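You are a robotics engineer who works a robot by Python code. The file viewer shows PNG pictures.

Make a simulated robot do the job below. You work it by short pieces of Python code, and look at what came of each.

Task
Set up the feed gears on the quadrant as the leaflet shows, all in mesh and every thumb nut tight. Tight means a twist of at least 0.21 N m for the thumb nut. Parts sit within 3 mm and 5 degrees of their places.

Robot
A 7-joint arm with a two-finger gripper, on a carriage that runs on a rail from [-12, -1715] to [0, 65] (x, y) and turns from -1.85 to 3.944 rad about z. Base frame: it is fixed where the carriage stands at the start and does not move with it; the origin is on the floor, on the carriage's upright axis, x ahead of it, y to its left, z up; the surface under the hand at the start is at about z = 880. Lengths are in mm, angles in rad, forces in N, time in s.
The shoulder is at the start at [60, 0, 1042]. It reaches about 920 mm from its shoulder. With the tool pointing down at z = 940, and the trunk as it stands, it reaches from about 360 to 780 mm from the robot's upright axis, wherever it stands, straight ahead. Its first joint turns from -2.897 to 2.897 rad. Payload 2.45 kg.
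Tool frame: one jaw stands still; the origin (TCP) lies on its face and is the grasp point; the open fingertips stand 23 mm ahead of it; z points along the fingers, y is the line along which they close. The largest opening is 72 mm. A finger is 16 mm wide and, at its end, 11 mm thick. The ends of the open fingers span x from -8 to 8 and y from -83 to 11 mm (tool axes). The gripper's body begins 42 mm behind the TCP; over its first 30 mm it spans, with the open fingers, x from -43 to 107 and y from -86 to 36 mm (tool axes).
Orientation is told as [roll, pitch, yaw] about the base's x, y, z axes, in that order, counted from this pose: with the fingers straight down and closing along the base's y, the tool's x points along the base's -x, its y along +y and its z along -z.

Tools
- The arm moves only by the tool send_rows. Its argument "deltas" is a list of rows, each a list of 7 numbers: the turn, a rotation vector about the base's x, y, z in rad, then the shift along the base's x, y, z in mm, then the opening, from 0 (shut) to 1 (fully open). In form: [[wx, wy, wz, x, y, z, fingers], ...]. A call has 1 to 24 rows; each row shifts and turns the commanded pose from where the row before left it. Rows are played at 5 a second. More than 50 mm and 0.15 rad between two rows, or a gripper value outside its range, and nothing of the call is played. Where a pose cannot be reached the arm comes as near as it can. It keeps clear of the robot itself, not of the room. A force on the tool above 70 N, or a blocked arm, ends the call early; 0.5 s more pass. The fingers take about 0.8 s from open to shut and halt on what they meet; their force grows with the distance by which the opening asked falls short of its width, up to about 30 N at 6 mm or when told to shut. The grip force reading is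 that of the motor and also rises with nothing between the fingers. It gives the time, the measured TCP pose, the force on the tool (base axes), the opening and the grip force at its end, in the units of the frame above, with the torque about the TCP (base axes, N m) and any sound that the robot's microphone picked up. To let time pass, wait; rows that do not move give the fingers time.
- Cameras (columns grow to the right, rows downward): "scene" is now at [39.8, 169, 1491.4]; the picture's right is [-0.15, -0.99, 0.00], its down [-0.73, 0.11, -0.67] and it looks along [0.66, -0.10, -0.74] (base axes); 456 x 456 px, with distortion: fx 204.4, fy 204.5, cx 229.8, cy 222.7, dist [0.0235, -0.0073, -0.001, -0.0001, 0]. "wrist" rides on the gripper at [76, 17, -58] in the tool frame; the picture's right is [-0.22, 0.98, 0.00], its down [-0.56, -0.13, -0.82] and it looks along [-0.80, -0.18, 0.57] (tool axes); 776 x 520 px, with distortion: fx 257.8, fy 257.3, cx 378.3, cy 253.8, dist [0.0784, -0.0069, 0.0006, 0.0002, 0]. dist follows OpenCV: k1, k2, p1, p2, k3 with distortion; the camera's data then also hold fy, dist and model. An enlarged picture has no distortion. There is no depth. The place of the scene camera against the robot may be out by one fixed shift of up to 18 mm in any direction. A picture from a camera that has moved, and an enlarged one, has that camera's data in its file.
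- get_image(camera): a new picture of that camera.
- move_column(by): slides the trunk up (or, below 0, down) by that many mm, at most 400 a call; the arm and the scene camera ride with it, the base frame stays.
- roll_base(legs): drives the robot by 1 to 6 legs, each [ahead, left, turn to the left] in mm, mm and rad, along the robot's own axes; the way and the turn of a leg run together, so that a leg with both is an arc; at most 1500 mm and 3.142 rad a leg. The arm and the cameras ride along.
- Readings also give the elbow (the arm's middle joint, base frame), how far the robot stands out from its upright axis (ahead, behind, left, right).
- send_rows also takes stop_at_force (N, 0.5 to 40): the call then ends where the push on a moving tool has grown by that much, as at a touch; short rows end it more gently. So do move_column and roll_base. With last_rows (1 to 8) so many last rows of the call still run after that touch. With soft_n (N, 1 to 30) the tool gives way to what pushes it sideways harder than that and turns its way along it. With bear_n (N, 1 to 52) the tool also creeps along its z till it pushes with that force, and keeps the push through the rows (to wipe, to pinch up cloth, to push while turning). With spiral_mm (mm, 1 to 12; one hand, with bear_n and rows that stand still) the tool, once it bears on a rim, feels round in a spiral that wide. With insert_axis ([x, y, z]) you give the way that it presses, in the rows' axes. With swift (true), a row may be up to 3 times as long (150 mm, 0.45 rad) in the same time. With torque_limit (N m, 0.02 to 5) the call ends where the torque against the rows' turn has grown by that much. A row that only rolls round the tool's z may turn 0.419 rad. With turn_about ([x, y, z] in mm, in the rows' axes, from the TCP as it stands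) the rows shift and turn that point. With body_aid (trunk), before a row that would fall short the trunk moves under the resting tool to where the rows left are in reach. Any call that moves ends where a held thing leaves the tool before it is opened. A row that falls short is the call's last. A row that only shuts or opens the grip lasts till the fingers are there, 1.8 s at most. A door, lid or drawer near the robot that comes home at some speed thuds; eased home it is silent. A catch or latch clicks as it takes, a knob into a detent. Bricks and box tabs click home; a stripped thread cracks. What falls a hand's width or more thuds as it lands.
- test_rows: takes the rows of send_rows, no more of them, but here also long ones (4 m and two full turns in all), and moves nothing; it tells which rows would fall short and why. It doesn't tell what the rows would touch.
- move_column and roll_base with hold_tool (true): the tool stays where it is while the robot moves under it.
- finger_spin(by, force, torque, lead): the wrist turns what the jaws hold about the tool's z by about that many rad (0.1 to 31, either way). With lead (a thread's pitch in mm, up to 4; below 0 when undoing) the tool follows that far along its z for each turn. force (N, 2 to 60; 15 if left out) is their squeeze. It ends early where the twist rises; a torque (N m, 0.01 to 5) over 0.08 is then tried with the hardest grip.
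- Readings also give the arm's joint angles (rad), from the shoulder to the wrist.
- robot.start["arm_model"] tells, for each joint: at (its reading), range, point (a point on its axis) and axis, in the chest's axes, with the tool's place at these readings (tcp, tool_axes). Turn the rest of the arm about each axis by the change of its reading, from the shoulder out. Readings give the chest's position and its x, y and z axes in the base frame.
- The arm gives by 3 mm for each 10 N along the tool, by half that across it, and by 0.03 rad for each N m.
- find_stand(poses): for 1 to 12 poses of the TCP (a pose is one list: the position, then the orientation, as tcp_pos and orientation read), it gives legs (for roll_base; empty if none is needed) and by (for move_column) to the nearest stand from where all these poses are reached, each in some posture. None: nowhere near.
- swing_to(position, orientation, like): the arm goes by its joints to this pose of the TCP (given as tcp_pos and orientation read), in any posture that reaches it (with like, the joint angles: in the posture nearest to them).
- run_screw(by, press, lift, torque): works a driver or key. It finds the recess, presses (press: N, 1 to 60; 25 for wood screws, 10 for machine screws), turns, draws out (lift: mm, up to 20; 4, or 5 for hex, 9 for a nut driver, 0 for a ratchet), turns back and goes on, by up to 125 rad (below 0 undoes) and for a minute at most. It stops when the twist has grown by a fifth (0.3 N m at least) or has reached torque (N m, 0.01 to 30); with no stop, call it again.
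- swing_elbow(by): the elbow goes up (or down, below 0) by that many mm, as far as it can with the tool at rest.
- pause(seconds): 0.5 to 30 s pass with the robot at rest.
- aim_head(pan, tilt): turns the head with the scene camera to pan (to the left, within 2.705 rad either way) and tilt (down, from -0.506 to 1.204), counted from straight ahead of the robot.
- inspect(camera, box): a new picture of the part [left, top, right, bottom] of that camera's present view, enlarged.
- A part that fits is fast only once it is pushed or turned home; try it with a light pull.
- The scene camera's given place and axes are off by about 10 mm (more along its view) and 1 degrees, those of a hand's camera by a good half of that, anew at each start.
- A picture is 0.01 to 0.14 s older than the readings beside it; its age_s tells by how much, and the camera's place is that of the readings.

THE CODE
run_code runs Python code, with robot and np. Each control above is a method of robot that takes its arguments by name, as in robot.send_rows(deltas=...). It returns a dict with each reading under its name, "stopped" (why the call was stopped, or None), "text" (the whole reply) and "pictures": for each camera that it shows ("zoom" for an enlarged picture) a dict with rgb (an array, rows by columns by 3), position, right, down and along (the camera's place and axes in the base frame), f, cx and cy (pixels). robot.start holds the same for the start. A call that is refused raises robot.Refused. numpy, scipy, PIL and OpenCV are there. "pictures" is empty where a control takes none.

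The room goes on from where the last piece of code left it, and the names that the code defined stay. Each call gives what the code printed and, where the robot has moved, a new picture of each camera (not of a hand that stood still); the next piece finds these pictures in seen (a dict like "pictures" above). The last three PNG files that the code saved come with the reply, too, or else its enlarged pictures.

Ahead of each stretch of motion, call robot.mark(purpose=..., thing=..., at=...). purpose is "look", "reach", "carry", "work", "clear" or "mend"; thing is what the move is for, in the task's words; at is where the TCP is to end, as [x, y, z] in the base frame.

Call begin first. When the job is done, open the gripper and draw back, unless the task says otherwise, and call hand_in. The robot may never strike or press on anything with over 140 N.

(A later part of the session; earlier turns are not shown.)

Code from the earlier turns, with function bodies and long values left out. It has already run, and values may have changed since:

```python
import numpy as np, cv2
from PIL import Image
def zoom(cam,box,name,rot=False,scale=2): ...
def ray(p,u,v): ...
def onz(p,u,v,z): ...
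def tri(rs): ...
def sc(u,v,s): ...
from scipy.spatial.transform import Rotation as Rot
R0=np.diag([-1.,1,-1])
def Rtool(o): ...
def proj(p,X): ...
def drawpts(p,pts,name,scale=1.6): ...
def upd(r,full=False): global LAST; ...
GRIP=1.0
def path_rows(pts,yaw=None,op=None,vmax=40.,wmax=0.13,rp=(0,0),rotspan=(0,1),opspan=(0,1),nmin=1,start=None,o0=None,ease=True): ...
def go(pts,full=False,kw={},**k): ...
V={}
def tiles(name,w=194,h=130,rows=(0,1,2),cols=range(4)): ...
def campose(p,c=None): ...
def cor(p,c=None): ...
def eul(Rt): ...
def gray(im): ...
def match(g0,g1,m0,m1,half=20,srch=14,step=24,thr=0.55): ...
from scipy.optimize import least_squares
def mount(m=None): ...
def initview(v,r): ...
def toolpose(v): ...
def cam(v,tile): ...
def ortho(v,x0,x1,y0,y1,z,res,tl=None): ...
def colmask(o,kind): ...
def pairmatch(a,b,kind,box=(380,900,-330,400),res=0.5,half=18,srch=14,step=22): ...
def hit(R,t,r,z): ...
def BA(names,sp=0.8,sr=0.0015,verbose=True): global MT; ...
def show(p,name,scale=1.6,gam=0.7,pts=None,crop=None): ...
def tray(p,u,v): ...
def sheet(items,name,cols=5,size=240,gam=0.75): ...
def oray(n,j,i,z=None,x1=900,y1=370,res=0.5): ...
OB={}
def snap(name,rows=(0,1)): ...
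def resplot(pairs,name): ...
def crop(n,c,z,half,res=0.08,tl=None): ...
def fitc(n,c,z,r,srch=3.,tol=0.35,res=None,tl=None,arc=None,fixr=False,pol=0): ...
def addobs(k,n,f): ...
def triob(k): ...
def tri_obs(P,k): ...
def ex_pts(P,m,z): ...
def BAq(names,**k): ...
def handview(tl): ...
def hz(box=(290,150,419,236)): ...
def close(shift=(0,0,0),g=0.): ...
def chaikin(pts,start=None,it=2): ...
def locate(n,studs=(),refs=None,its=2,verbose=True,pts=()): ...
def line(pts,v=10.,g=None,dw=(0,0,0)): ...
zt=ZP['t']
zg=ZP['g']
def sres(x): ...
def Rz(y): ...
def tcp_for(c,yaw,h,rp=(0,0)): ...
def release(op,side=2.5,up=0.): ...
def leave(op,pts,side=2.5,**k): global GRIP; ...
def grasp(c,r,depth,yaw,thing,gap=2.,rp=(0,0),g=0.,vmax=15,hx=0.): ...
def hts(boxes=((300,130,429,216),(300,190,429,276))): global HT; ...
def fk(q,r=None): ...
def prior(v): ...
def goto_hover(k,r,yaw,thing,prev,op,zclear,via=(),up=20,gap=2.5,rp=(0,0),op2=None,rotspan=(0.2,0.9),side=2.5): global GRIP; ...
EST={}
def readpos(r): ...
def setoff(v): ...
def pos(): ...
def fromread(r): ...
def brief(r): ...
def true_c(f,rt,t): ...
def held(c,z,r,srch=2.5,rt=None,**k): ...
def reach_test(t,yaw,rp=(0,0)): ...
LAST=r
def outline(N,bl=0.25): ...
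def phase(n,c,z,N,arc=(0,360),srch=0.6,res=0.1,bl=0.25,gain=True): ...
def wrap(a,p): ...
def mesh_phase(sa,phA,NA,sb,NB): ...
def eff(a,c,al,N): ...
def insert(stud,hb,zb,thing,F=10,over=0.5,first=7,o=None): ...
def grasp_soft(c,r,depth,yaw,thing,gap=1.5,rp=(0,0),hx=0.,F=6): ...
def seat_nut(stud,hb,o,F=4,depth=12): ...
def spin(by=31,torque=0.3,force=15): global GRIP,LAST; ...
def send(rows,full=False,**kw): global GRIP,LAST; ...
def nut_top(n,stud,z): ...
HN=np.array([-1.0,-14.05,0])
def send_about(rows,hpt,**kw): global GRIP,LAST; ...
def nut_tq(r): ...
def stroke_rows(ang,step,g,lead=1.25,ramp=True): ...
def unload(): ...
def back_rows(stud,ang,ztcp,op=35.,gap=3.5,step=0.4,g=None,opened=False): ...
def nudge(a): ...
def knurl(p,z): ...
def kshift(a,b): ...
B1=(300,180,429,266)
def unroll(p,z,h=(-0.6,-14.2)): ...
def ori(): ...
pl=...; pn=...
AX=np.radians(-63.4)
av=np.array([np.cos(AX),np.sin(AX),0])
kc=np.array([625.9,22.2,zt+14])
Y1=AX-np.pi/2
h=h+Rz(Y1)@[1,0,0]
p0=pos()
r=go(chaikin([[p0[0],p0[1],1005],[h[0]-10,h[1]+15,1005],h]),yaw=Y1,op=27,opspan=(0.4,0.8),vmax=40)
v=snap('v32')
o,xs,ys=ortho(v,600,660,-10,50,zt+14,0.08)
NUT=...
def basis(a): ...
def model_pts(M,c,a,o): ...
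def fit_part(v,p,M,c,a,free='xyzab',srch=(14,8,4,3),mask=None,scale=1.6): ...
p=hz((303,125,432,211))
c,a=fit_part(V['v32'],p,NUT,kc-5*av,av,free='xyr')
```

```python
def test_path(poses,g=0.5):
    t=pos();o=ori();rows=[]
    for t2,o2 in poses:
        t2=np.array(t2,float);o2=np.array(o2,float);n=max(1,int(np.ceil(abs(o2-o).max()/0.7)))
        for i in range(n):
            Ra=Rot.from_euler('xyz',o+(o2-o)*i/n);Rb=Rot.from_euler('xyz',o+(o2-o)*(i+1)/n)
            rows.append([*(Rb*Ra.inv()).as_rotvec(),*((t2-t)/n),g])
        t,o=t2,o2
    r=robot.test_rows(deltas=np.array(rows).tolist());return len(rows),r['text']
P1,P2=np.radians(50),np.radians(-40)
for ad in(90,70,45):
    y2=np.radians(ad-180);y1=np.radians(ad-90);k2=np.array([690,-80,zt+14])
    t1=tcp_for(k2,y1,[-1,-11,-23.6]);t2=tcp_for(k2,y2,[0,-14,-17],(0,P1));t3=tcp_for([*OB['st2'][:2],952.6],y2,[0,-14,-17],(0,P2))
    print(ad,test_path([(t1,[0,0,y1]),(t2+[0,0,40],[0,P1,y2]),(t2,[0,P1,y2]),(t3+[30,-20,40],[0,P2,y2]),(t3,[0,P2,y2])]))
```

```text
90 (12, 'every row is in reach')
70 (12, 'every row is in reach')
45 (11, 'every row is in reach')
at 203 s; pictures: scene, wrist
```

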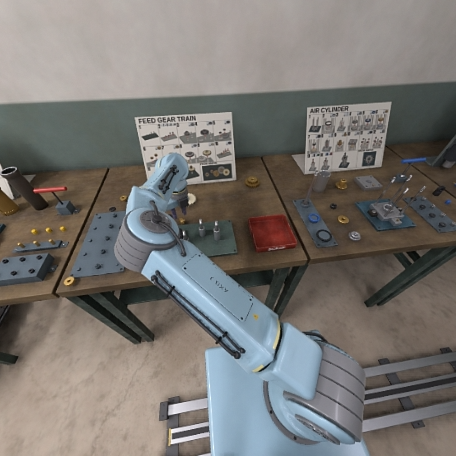

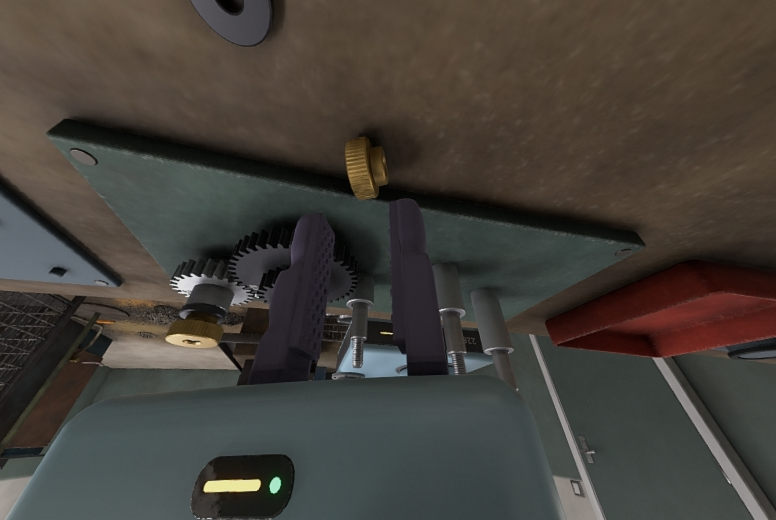

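```python
Y1=np.arctan2(a[1],a[0])-np.pi/2;kc=c+5*a
e=tcp_for(kc,Y1,[-1,-11.2,-23.8]);m=tcp_for(kc,Y1,[-1,-13,-23.8])
robot.mark(purpose='mend',thing='fallen thumb nut',at=e.tolist())
dw=(Rot.from_euler('xyz',[0,0,Y1])*Rot.from_euler('xyz',ori()).inv()).as_rotvec()
r=send(line([[m[0],m[1],pos()[2]-8],m+[0,0,2.5],e],v=10,dw=dw,g=23/72),stop_at_force=6);assert not r['stopped']
r=send([[0,0,0,0,0,0,0]]);assert 13<r['opening']<17
AD=np.radians(70);y1=AD-np.pi/2;y2=AD-np.pi;k2=np.array([690,-80,zt+14])
e=tcp_for(k2,y1,[-1,-11.1,-23.8])
robot.mark(purpose='mend',thing='fallen thumb nut',at=e.tolist())
p0=pos()
r=go(chaikin([p0+[4,0,35],e+[0,0,35],e+[0,0,6]]),yaw=y1,vmax=30,wmax=0.145,rotspan=(0.12,0.9));assert not r['stopped']
v=snap('v33');ov=locate('v33')
p=hz((315,165,444,251));ch,ah=fit_part(handview([p]),p,NUT,[-1,-16.1,-23.8],[0,1,0],free='xyzab',srch=(20,10,5,3))
print('nut bottom over bench',(pos()+Rtool(ori())@R0@(ch+5*ah))[2]-14-zt)
```

```text
t 205.0 est [631.22  12.06 918.67] [    0.      0.  -2680.3] read-est [ 0.82 -0.56  0.48] F [0.1, -0.3, 0.3] T [-0.03, -0.01, -0.05] open 22.6 gf 0.1 stop None
t 205.8 est [631.22  12.06 918.67] [    0.      0.  -2680.3] read-est [ 0.75 -0.48  0.48] F [0.6, -0.3, 0.2] T [0.03, -0.04, -0.01] open 15.5 gf 30.2 stop None
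   ! mean force: [0.24, 0.04, 0.32]
t 211.0 est [694.74 -69.91 934.83] [   0.     0.  -349.1] read-est [ 1.18 -1.12 -0.2 ] F [0.3, -0.3, -0.8] T [0.02, 0.01, 0.02] open 15.5 gf 29.7 stop None
t 211.9 est [694.74 -69.91 924.67] [   0.     0.  -349.1] read-est [ 0.68 -0.3   0.65] F [-0.3, -0.8, -0.5] T [0.0, -0.02, 0.03] open 15.5 gf 29.9 stop None
v33 matches 361 med 0.11 pts [] sd [0.06 0.05 0.07] 
  tool [696.   -69.99 924.78] [   7.4    3.3 -348.3] d [ 0.51 -0.01 -0.48] fk [-0.26 -0.26 -0.72] rot [ 0.63 -0.57  0.29]
fit [ -2.48 -16.44 -24.12] [0.001, 1.0, -0.003] n 269 inliers 218
nut bottom over bench 5.704306215447673
at 212 s; pictures: scene, wrist, fit.png
```

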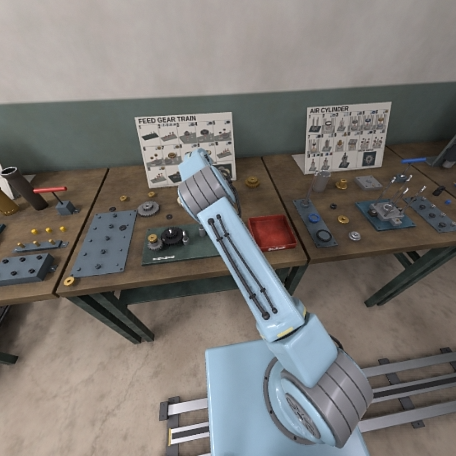

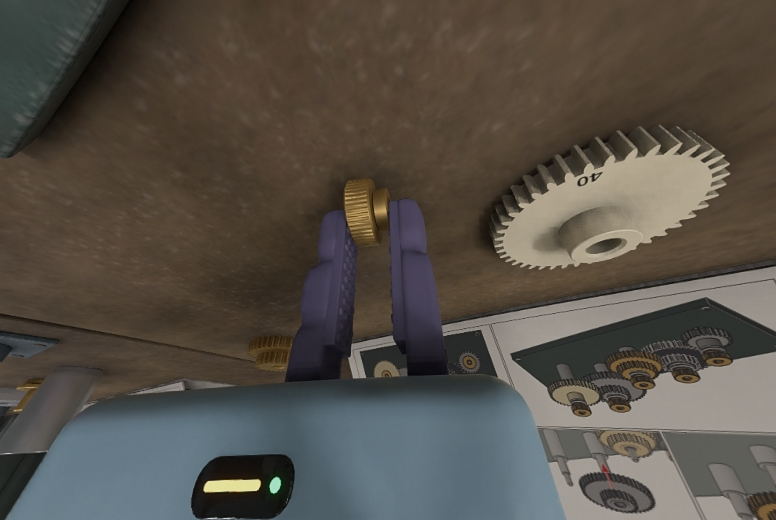

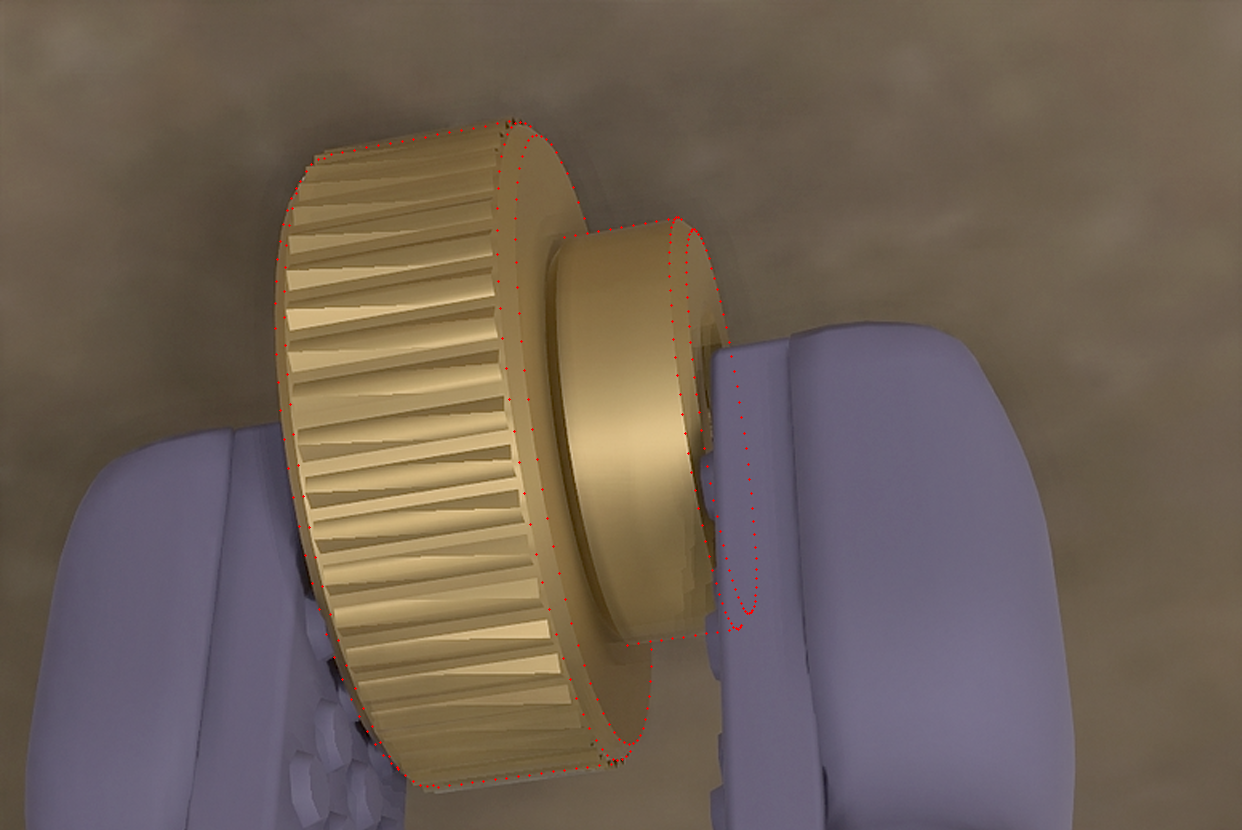

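```python
r=send([[0,0,0,0,0,-2,0]]*2+[[0,0,0,0,0,-1.1,0]]*2,stop_at_force=3)
Rh=Rtool(ori())@R0;kc=pos()+Rh@(ch+5*ah);kc[2]=zt+14;a=Rh@ah;a[2]=0;y2=np.arctan2(a[1],a[0])-np.pi;print(kc,np.degrees(y2))
release(25,3)
h=tcp_for(kc+[0,0,30],y2,[0,-18,-17],(0,P1))
robot.mark(purpose='mend',thing='fallen thumb nut',at=h.tolist())
p0=pos()
r=go(chaikin([p0+[0,0,36],h]),yaw=y2,rp=(0,P1),op=42,vmax=20,wmax=0.145,rotspan=(0.3,1),opspan=(0.3,0.7));print(r['joint angles'],r['elbow'])
v=snap('v34');ov=locate('v34')
uv=proj(cor(v['full'],np.zeros(6))|{'position':v['t'],'right':v['R'][:,0],'down':v['R'][:,1],'along':v['R'][:,2]},kc)[0];print(uv)
def zoom_at(v,X,w=129,h_=86):
    u,t=proj(cam(v,v['full']),X)[0];u=int(np.clip(u-w/2,0,776-w));t=int(np.clip(t-h_/2,0,520-h_));return hz((u,t,u+w,t+h_))
p=zoom_at(v,kc);c,a=fit_part(v,p,NUT,kc-5*a,a,free='xyr',srch=(30,15,8,4,3))
```

```text
t 213.1 est [696.   -69.99 918.58] [   7.4    3.3 -348.3] read-est [ 0.54  0.15 -0.18] F [0.3, -0.8, 0.9] T [-0.05, 0.0, -0.01] open 15.5 gf 29.4 stop None
[689.75 -79.7  894.87] -110.0321541761593
t 214.2 est [697.02 -67.17 918.61] [   7.4    3.3 -348.3] read-est [ 0.33 -0.02  0.18] F [0.3, -0.2, 0.0] T [0.01, 0.02, -0.03] open 24.2 gf 0.2 stop None
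t 219.1 est [702.2 -98.1 935.8] [    0.    872.7 -1920.4] read-est [-0.17 -0.07 -0.07] F [-0.4, -0.1, 0.2] T [-0.01, -0.03, 0.02] open 41.1 gf 0.1 stop None
[-0.346, 0.976, -0.531, 1.466, 1.187, 1.365, 0.586] [396.2, -147.9, 1238.6]
v34 matches 285 med 0.17 pts [] sd [0.12 0.13 0.06] 
  tool [701.39 -97.03 935.56] [   -0.4   871.1 -1917.7] d [ 0.19  1.31 -0.52] fk [-0.54  1.33 -0.33] rot [1.9  2.73 0.91]
[368.23 231.45]
fit [688.03 -84.27 894.87] [0.342, 0.94, 0.0] n 217 inliers 176
at 219 s; pictures: scene, wrist, fit.png
```

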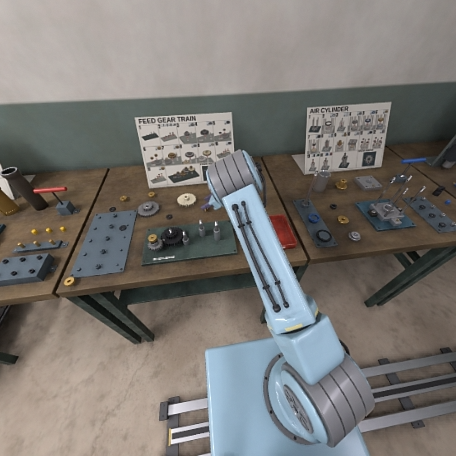

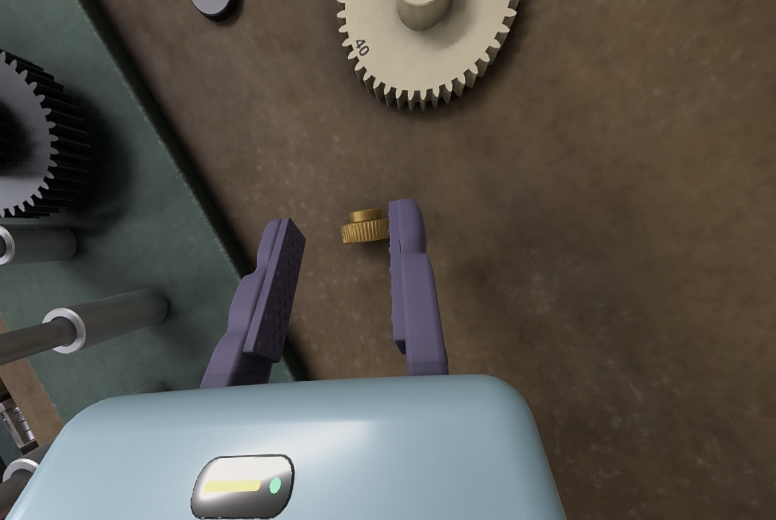

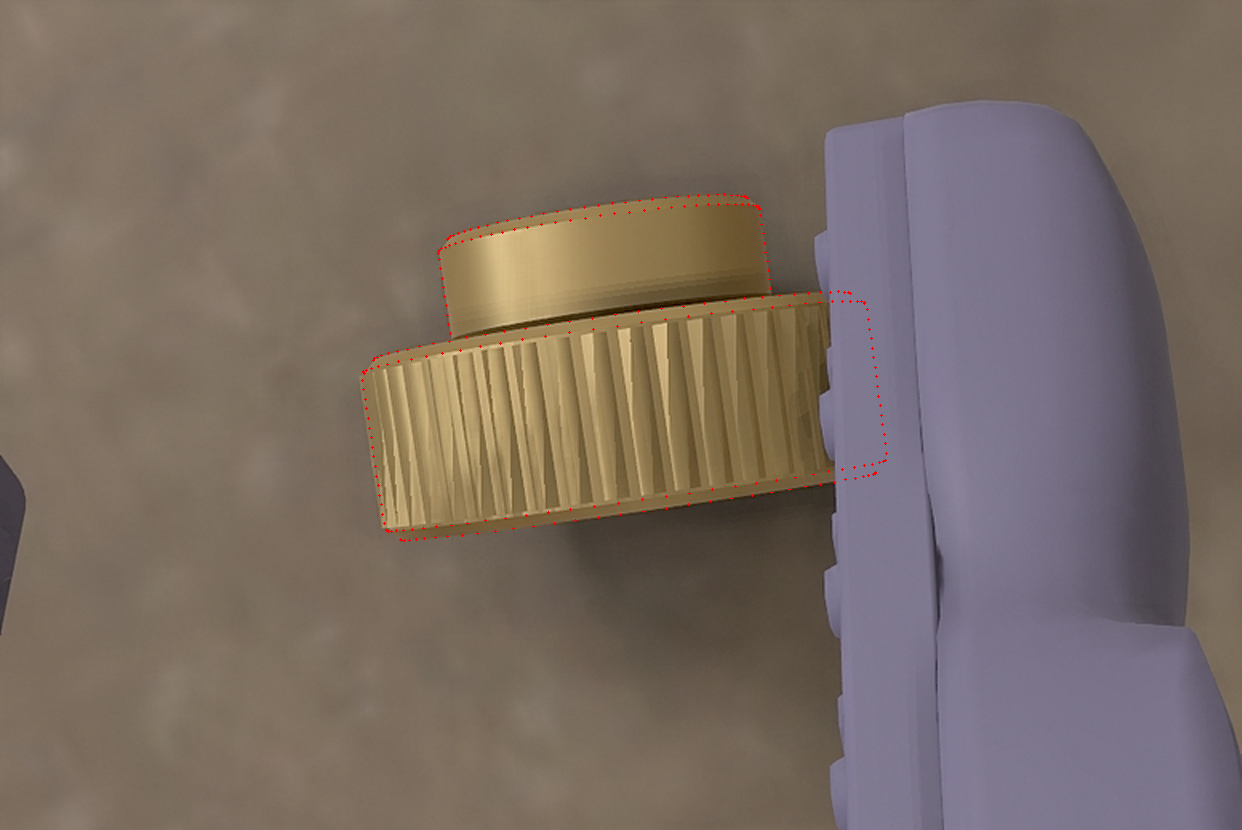

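```python
def boxpts(x,y,z,d=4):
    g=[np.linspace(a,b,max(2,int(abs(b-a)/d)+1)) for a,b in(x,y,z)];P=np.stack(np.meshgrid(*g,indexing='ij'),-1).reshape(-1,3)
    on=np.zeros(len(P),bool)
    for i in range(3): on|=(P[:,i]==g[i][0])|(P[:,i]==g[i][-1])
    return P[on]
def handpts(op):
    th=np.linspace(0,2*np.pi,48)
    return dict(body=boxpts((-24,23),(-86,36),(42,85)),motor=boxpts((20,43),(-25,36),(42,85)),cam=boxpts((-107,-62),(-5,36),(42,100)),
      wrist=np.array([[r_*np.cos(t),r_*np.sin(t),z] for t in th for z,r_ in((80,44),(100,44),(120,50),(150,60),(180,60))]),
      fix=np.vstack([boxpts((-9,8),(0,12),(-22.5,-5),2),boxpts((-10,9),(0,17),(-5,42),3)]),mov=np.vstack([boxpts((-9,8),(-op-13,-op-1),(-22.5,-5),2),boxpts((-10,9),(-op-18,-op-1),(-5,42),3)]))
OBST={}
def set_obst():
    OBST.clear()
    for i in range(1,6): k=f'st{i}';OBST[k]=(*OB[k][:2],4.5,OB[k][2]);OBST[k+'s']=(*OB[k][:2],11,zg+[10,10,24,38,52][i-1]);OBST[k+'h']=(*OB[k][:2],6,OB[k][2]-19)
    OBST.update(g1=(*OB['st1'][:2],26,zg+22),n1=(*OB['st1'][:2],14.2,952.5),g2=(*OB['st2'][:2],42,zg+22),p2=(*OB['st2'][:2],22,zg+36),w2=(*OB['st2'][:2],13,936.5),
      cream=(*OB['cream'][:2],42,zt+12),creamh=(*OB['cream'][:2],13,zt+26),grey=(*OB['grey'][:2],46,zt+12),greyh=(*OB['grey'][:2],22,zt+26),brass=(*OB['brass'][:2],38,zt+26),nB=(*OB['nB'][:2],14,zt+16),nC=(*OB['nC'][:2],14,zt+16))
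set_obst()
def clearance(rows,skip=(),extra=None):
    t=pos();R=EST['R']@R0;best={}
    for w in rows:
        for fr in(0.5,1):
            R2=Rot.from_rotvec(np.array(w[:3])*fr).as_matrix()@R;t2=t+np.array(w[3:6])*fr
            hp=handpts(max(w[6]*72,LAST['opening'] if w[6]<0.4 and LAST['grasp_force']>5 else 0))
            if extra is not None: hp['held']=extra
            for part,P in hp.items():
                X=t2+P@R2.T
                ds={k:np.hypot(np.maximum(np.hypot(X[:,0]-o[0],X[:,1]-o[1])-o[2],0),np.maximum(X[:,2]-o[3],0)).min() for k,o in OBST.items() if k not in skip}
                ds['bench']=np.where(X[:,0]>395,X[:,2]-zt,99).min()
                bx=lambda x0,x1,y0,y1,z:np.linalg.norm(np.c_[np.maximum(np.maximum(x0-X[:,0],X[:,0]-x1),0),np.maximum(np.maximum(y0-X[:,1],X[:,1]-y1),0),np.maximum(X[:,2]-z,0)],axis=1).min()
                ds['plate']=bx(450,610,-170,158,zg);ds['tray']=bx(440,605,-450,-235,zt+36);ds['leaflet']=bx(878,1000,-245,185,1200)
                for k,d in ds.items():
                    if d<best.get((part,k),1e9): best[part,k]=d
        R,t=R2,t2
    print([(k,round(float(d),1)) for k,d in sorted(best.items(),key=lambda x:x[1])[:7]])
kc=c+5*a;y2=np.arctan2(a[1],a[0])-np.pi
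e=tcp_for(kc,y2,[0,-14.2,-17],(0,P1));m=tcp_for(kc,y2,[0,-16.3,-17],(0,P1))
dw=(Rot.from_euler('xyz',[0,P1,y2])*Rot.from_euler('xyz',ori()).inv()).as_rotvec()
rows=line([[m[0],m[1],pos()[2]-6],m+[0,0,2.5],e],v=10,dw=dw,g=36/72);clearance(rows)
robot.mark(purpose='mend',thing='fallen thumb nut',at=e.tolist())
r=send(rows,stop_at_force=6);assert not r['stopped']
r=send([[0,0,0,0,0,0,0]]);assert 25<r['opening']<29
aH=Rot.from_euler('y',-P1).as_matrix()@[-1,0,0]
p=hz((297,175,426,261));ch,ah=fit_part(handview([p]),p,NUT,np.array([0,-14,-17])-5*aH,aH,free='xyzab',srch=(20,10,5,3));print(aH,ch+5*ah)
h=tcp_for([*OB['st2'][:2],OB['st2'][2]+8],y2,ch+16*ah,(0,P2));p0=pos()
rows=path_rows(chaikin([p0+[0,0,70],[640,30,1000],h+[0,0,12],h]),yaw=y2,rp=(0,P2),vmax=30,wmax=0.13,rotspan=(0.1,0.85));print(len(rows));clearance(rows)
```

```text
[(('fix', 'bench'), 4.3), (('mov', 'bench'), 4.3), (('motor', 'bench'), 19.0), (('body', 'plate'), 20.3), (('body', 'bench'), 34.3), (('mov', 'plate'), 34.8), (('wrist', 'bench'), 42.6)]
t 220.7 est [698.64 -96.66 905.8 ] [   -0.    872.7 -1919.3] read-est [ 0.31  0.43 -0.28] F [-0.2, 0.1, 0.2] T [-0.04, 0.03, 0.0] open 36.1 gf 0.0 stop None
t 221.3 est [698.64 -96.66 905.8 ] [   -0.    872.7 -1919.3] read-est [ 0.2   0.57 -0.23] F [-0.5, 0.3, -0.5] T [0.01, -0.02, -0.01] open 27.0 gf 30.0 stop None
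   ! mean force: [-0.17, -0.21, 0.1]
fit [  4.13 -14.07 -13.38] [-0.643, -0.0, -0.766] n 220 inliers 191
[-0.64  0.   -0.77] [  0.91 -14.07 -17.21]
21
[(('fix', 'bench'), 7.9), (('mov', 'bench'), 7.9), (('mov', 'st2'), 13.2), (('fix', 'st2'), 13.3), (('motor', 'bench'), 22.5), (('mov', 'w2'), 22.8), (('fix', 'w2'), 22.8)]
at 221 s; pictures: scene, wrist, fit.png
```

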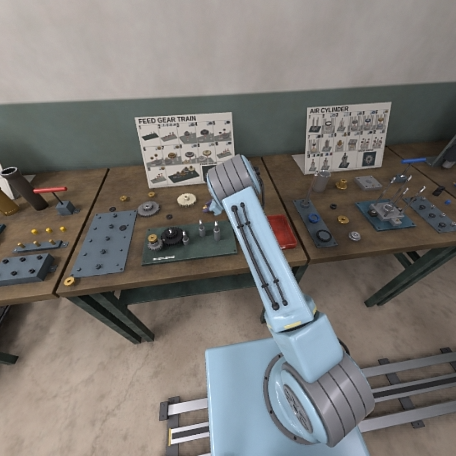

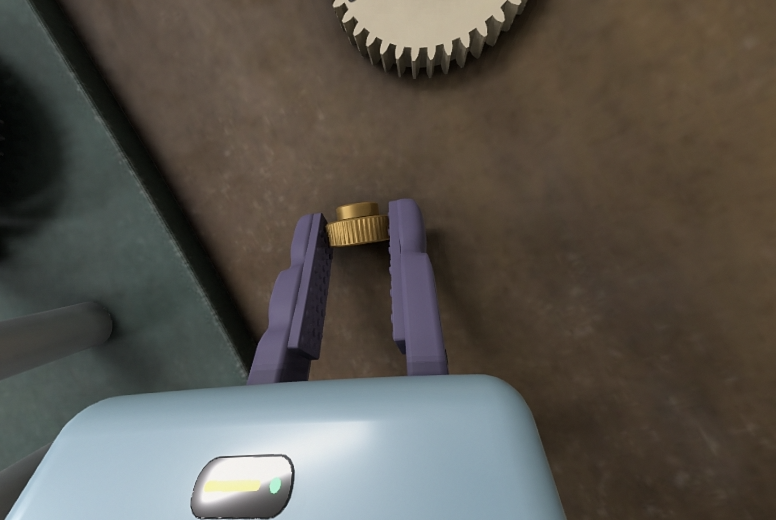

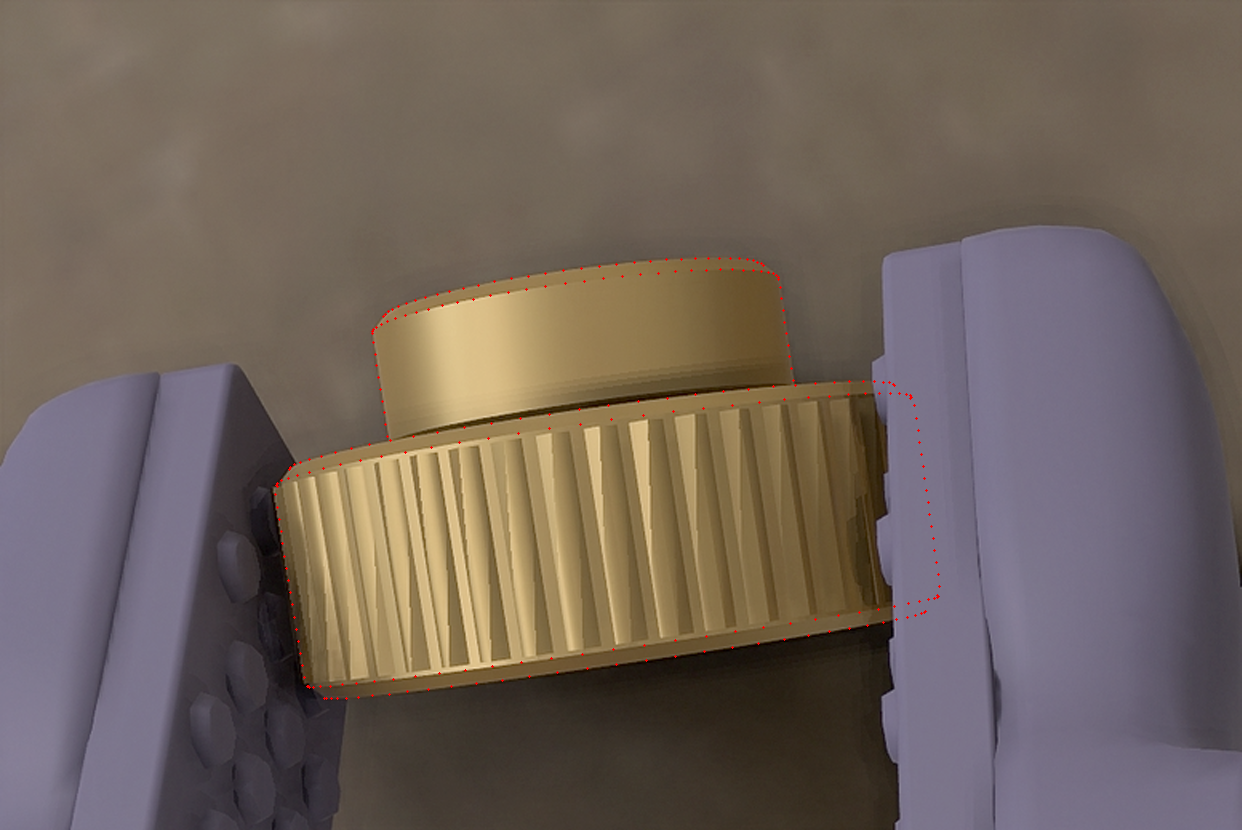

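```python
robot.mark(purpose='carry',thing='thumb nut',at=h.tolist())
r=send(rows);assert not r['stopped'];print(r['joint angles'],r['elbow'])
v=snap('v35',rows=(0,1,2));ov=locate('v35')
p=hz((297,150,426,236));p2=hz((297,175,426,261));ch,ah=fit_part(handview([p2]),p2,NUT,ch,ah,free='xyzab',srch=(10,5,3))
Rh=Rtool(ori())@R0;print('foot',pos()+Rh@(ch+16*ah),'axis',(Rh@ah).round(3).tolist(),OB['st2'])
th=np.linspace(0,6.28,40);ring=lambda c,r_:np.array(c)+np.c_[r_*np.cos(th),r_*np.sin(th),0*th]
p3=hz((290,100,484,230))
show(p3,'a.png',pts=proj(cam(v,p3),np.vstack([ring(OB['st2'],2.98),ring([*OB['st2'][:2],936.4],12.4),ring(OB['st3'],2.98)])))
```

```text
t 226.0 est [560.61  58.62 982.25] [    0.   -698.1 -1919.3] read-est [0.18 1.68 0.83] F [-1.0, 0.8, -0.1] T [-0.03, 0.01, 0.0] open 27.0 gf 30.0 stop None
[-1.0, 1.229, -1.031, 0.904, -0.421, 2.25, 1.34] [296.8, 61.8, 1159.6]
v35 matches 717 med 0.18 pts [] sd [0.06 0.09 0.05] 
  tool [560.1   57.08 983.57] [   -0.2  -695.2 -1914.6] d [-0.54 -1.56 -0.14] fk [-1.14 -1.69 -0.32] rot [-1.6  -2.15  1.75]
fit [  4.13 -14.   -13.4 ] [-0.642, -0.002, -0.767] n 219 inliers 189
foot [542.93  50.77 959.93] axis [-0.002, 0.003, -1.0] [543.37  52.38 950.65]
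at 226 s; pictures: scene, wrist, fit.png, a.png
```

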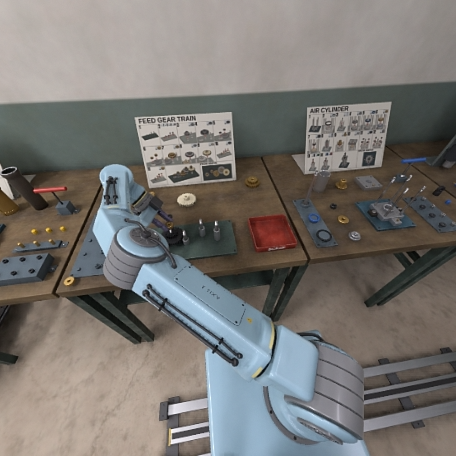

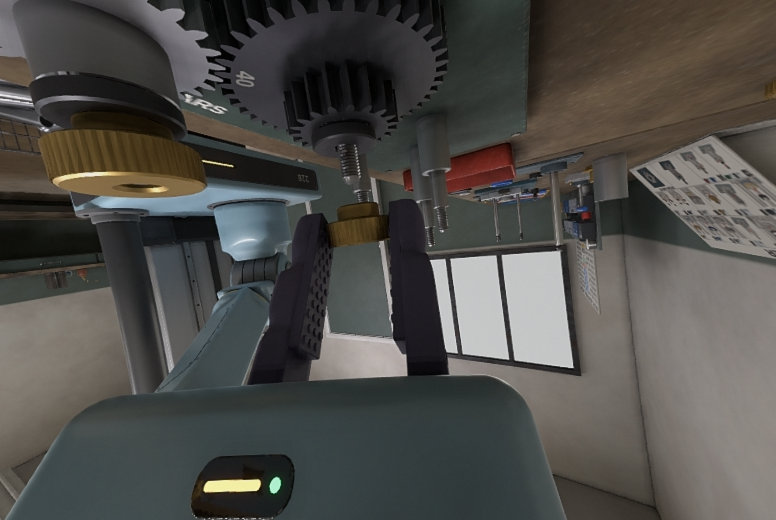

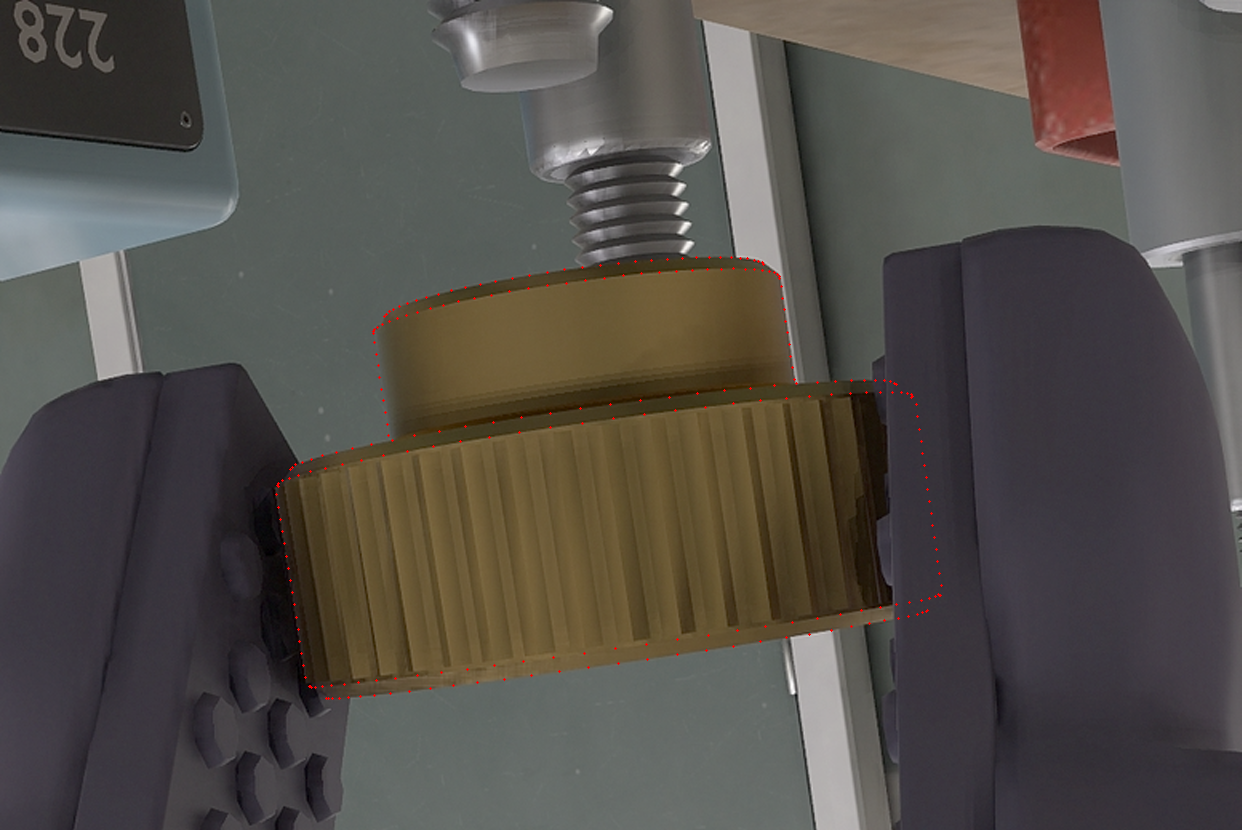

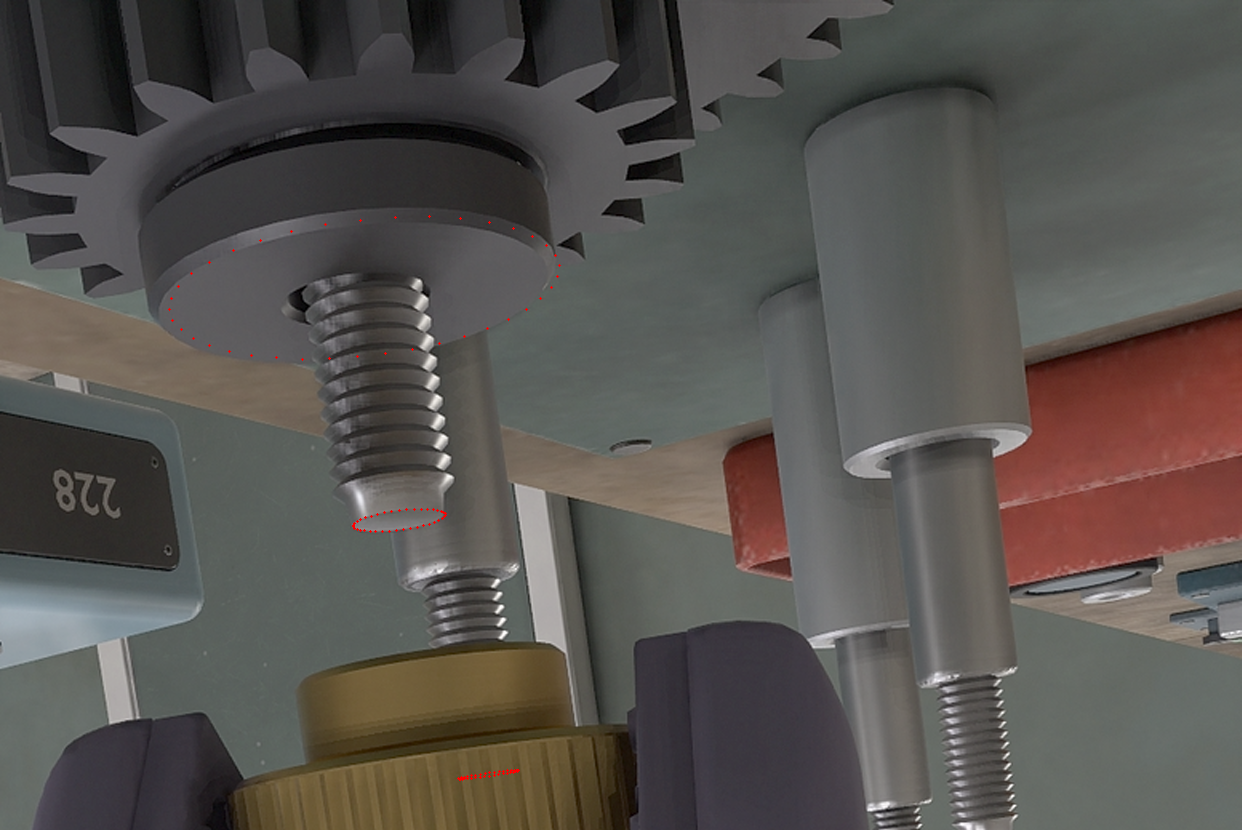

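```python
r=seat_nut('st2',ch+16*ah,ori(),F=3.5,depth=11)
v=snap('v36');ov=locate('v36')
p2=hz((297,160,426,246));ch,ah=fit_part(handview([p2]),p2,NUT,ch,ah,free='xyzab',srch=(10,5,3))
Rh=Rtool(ori())@R0;print('top',pos()+Rh@ch,'axis',(Rh@ah).round(3).tolist(),OB['st2'])
```

```text
corr [0.43 1.61] tip touch at [560.53  58.68 974.29]
t 228.5 est [560.77  57.97 964.78] [   -0.2  -696.9 -1915.4] read-est [0. 0. 0.] F [0.8, 0.0, 0.3] T [0.0, -0.05, 0.0] open 27.0 gf 29.7 stop stopped in row 10: the force on the tool changed by as much as was asked; the commanded pose now lies on the row's line, as far along as the tool got
   ! stopped in row 10: the force on the tool changed by as much as was asked; the commanded pose now lies on the row's line, as far along as the tool got
sunk 9.50965992133547
v36 matches 719 med 0.18 pts [] sd [0.06 0.11 0.05] 
  tool [560.28  58.66 965.18] [   -0.2  -695.6 -1915. ] d [-0.62 -0.64  0.2 ] fk [-1.18 -0.78  0.26] rot [-0.57 -2.71  1.68]
fit [  3.97 -13.97 -13.35] [-0.639, -0.0, -0.769] n 204 inliers 170
top [543.21  52.45 957.47] axis [-0.001, -0.002, -1.0] [543.37  52.38 950.65]
at 229 s; pictures: scene, wrist, fit.png
```

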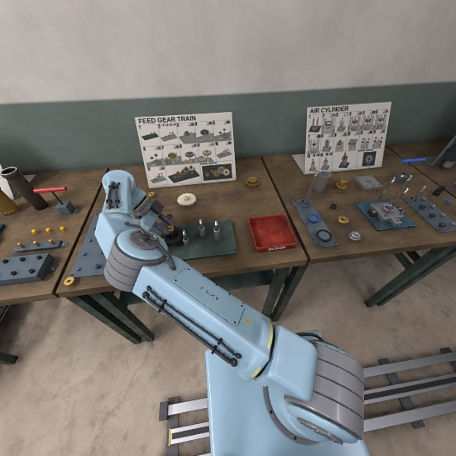

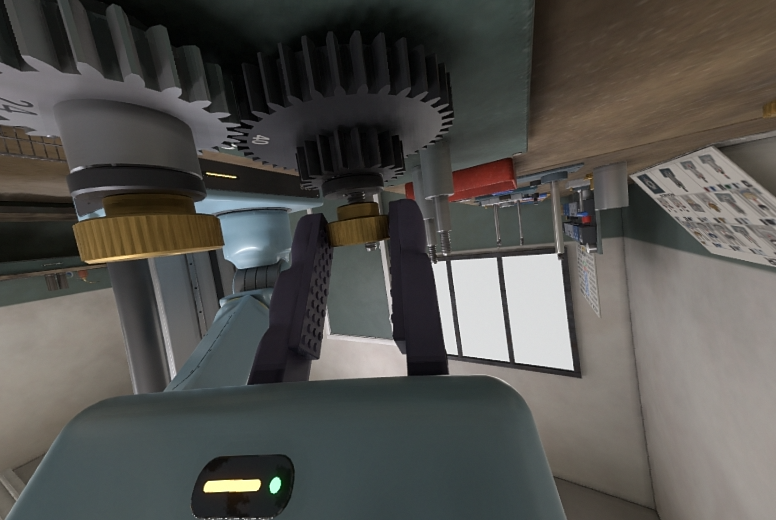

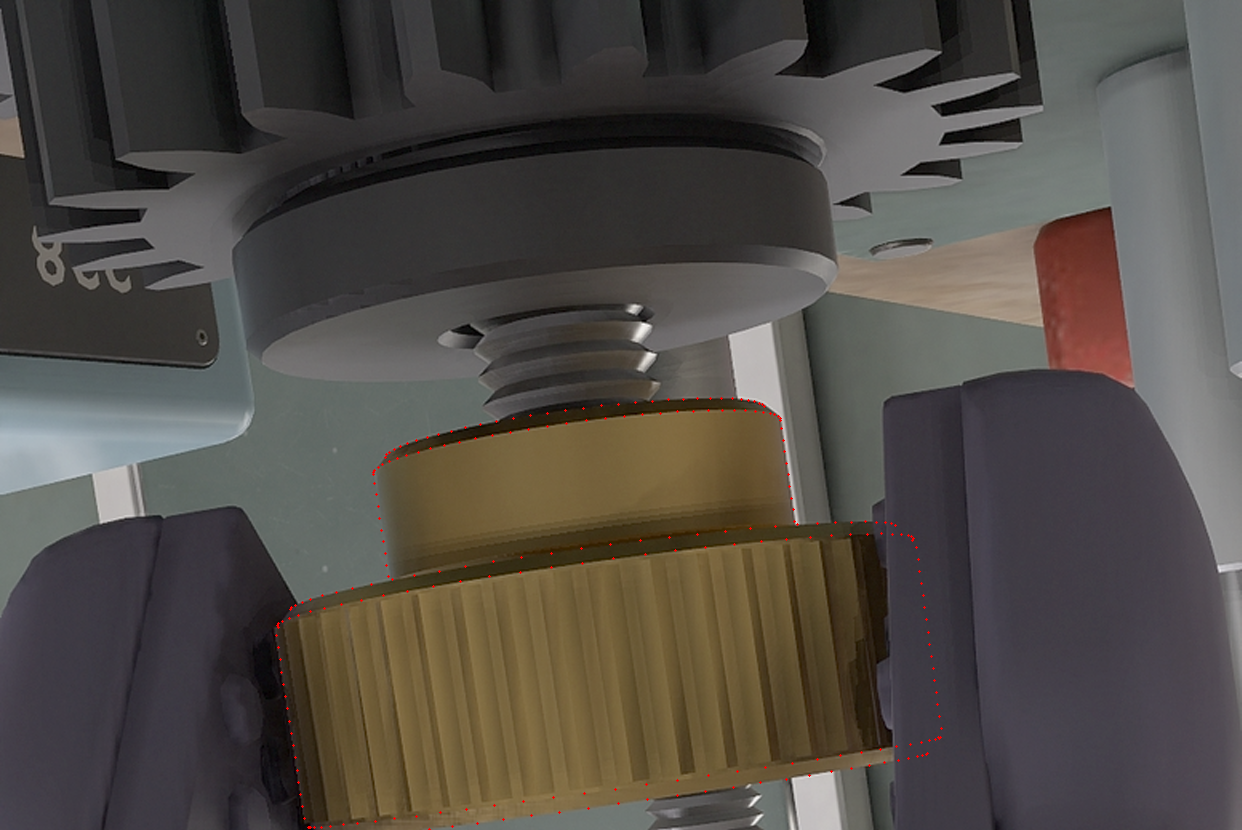

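```python
def upright_rows(stud,kz,hk,yend,ztcp,op=36.,gap=4.):
    """open; pivot upright about the knurl's centre (hand point hk); orbit back to yend"""
    o=ori();R=EST['R']@R0;t=pos();rows=[[0,0,0,0,0,0,op/72]];K=np.r_[OB[stud][:2],kz]
    hk=np.array(hk)-[0,gap,0];hk2=np.array([HN[0],HN[1]-gap,kz-ztcp]);seq=[(o,hk)]
    n=int(np.ceil(abs(o[1])/0.16))
    seq+=[(np.array([0,o[1]*(1-(i+1)/n),o[2]]),hk+(hk2-hk)*(i+1)/n) for i in range(n)]
    n=int(np.ceil(abs(yend-o[2])/0.4))+1;w=np.ones(n);w[0]=w[-1]=.5
    seq+=[(np.array([0,0,y]),hk2) for y in o[2]+np.cumsum(w/w.sum()*(yend-o[2]))]
    for o2,h2 in seq:
        R2=Rot.from_euler('xyz',o2).as_matrix();t2=K-R2@h2
        rows.append([*Rot.from_matrix(R2@R.T).as_rotvec(),*(t2-t),op/72]);R,t=R2,t2
    return np.array(rows)
rows=upright_rows('st2',952.5,ch+5*ah,2.85,957.5+11.3);clearance(rows);print(len(rows))
robot.mark(purpose='work',thing='thumb nut',at=tcp_for([*OB['st2'][:2],968.8],2.85,HN).tolist())
r=send(rows,swift=True);print(r['joint angles'],r['elbow'])
v=snap('v37');ov=locate('v37');zn,f=nut_top('v37','st2',957.5);print((Rtool(ori())@R0).T@(np.r_[OB['st2'][:2],zn]-pos()))
Image.fromarray(f['ov']).save('a.png')
```

```text
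[(('fix', 'w2'), 5.8), (('mov', 'w2'), 8.6), (('fix', 'st2'), 9.3), (('fix', 'p2'), 11.3), (('mov', 'p2'), 11.3), (('mov', 'n1'), 12.3), (('fix', 'st2h'), 13.4)]
20
t 233.2 est [537.22  35.38 968.8 ] [  -0.    0. 2850.] read-est [ 1.49 -0.03  0.72] F [-0.4, -0.2, 0.2] T [-0.01, 0.01, 0.01] open 35.6 gf 0.0 stop None
[-0.368, 0.703, 0.26, 1.571, -0.496, 1.049, -2.428] [324.6, -137.3, 1324.4]
v37 matches 86 med 0.27 pts [] sd [0.14 0.21 0.12] 
  tool [538.53  36.47 969.2 ] [   1.4   -1.2 2851.7] d [-0.26  0.31 -0.6 ] fk [-0.95  0.38 -0.95] rot [-0.6  -0.44 -0.51]
nut top [543.42  52.45 957.45] side error 0.09 r 5.35 share 0.98 over tip 6.8
[ -0.1  -16.65 -11.72]
at 233 s; pictures: scene, wrist, a.png
```

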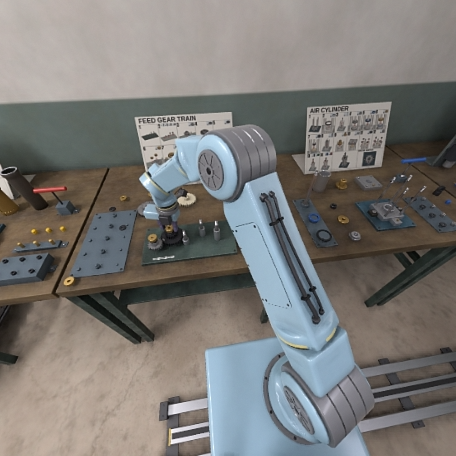

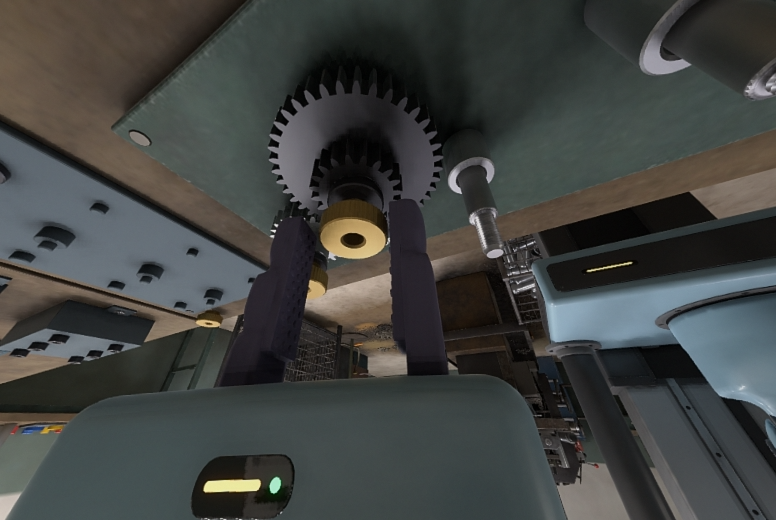

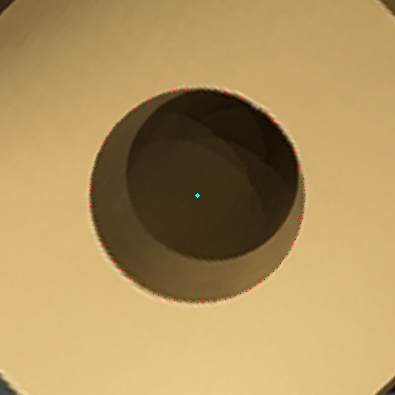

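```python
def grip_nut(stud,zn):
    e=tcp_for([*OB[stud][:2],zn+11.3],ori()[2],HN-[0,0.1,0])
    robot.mark(purpose='work',thing='thumb nut',at=e.tolist())
    return send([[0,0,0,*(e-pos()),GRIP],[0,0,0,0,0,0,0]])
def fwd(ang,push=0.,**kw):
    rows=stroke_rows(ang,0.3,0);rows[0,5]-=push
    return send_about(rows,HN+[0,0,-16],swift=True,**kw)
def check_nut(name,stud,z):
    v=snap(name);locate(name);zn,f=nut_top(name,stud,z);Image.fromarray(f['ov']).save('a.png');unload();return zn
r=grip_nut('st2',zn)
r=fwd(5.7,push=0.5,torque_limit=0.15)
zn=check_nut('v38','st2',zn-1.1)
```

```text
t 233.8 est [538.36  39.11 968.75] [   1.4   -1.2 2851.7] read-est [ 0.13  1.05 -0.81] F [1.5, 2.2, 0.0] T [-0.03, -0.06, 0.0] open 26.5 gf 29.4 stop None
t 239.4 est [546.43  38.56 967.11] [    1.4    -1.2 -2848.3] read-est [-0.05 -0.53 -0.26] F [2.8, 0.4, 2.5] T [-0.02, 0.02, -0.03] open 26.5 gf 30.3 stop None
   nut torque 0.007 q7 2.18
v38 matches 137 med 0.26 pts [] sd [0.11 0.11 0.1 ] 
  tool [545.91  38.49 966.96] [   -1.8     0.  -2854.9] d [-0.33  0.66 -0.34] fk [-1.08  0.5  -0.46] rot [0.02 1.26 2.65]
nut top [543.36  52.3  956.17] side error 0.08 r 5.38 share 0.79 over tip 5.52
at 239 s; pictures: scene, wrist, a.png
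```

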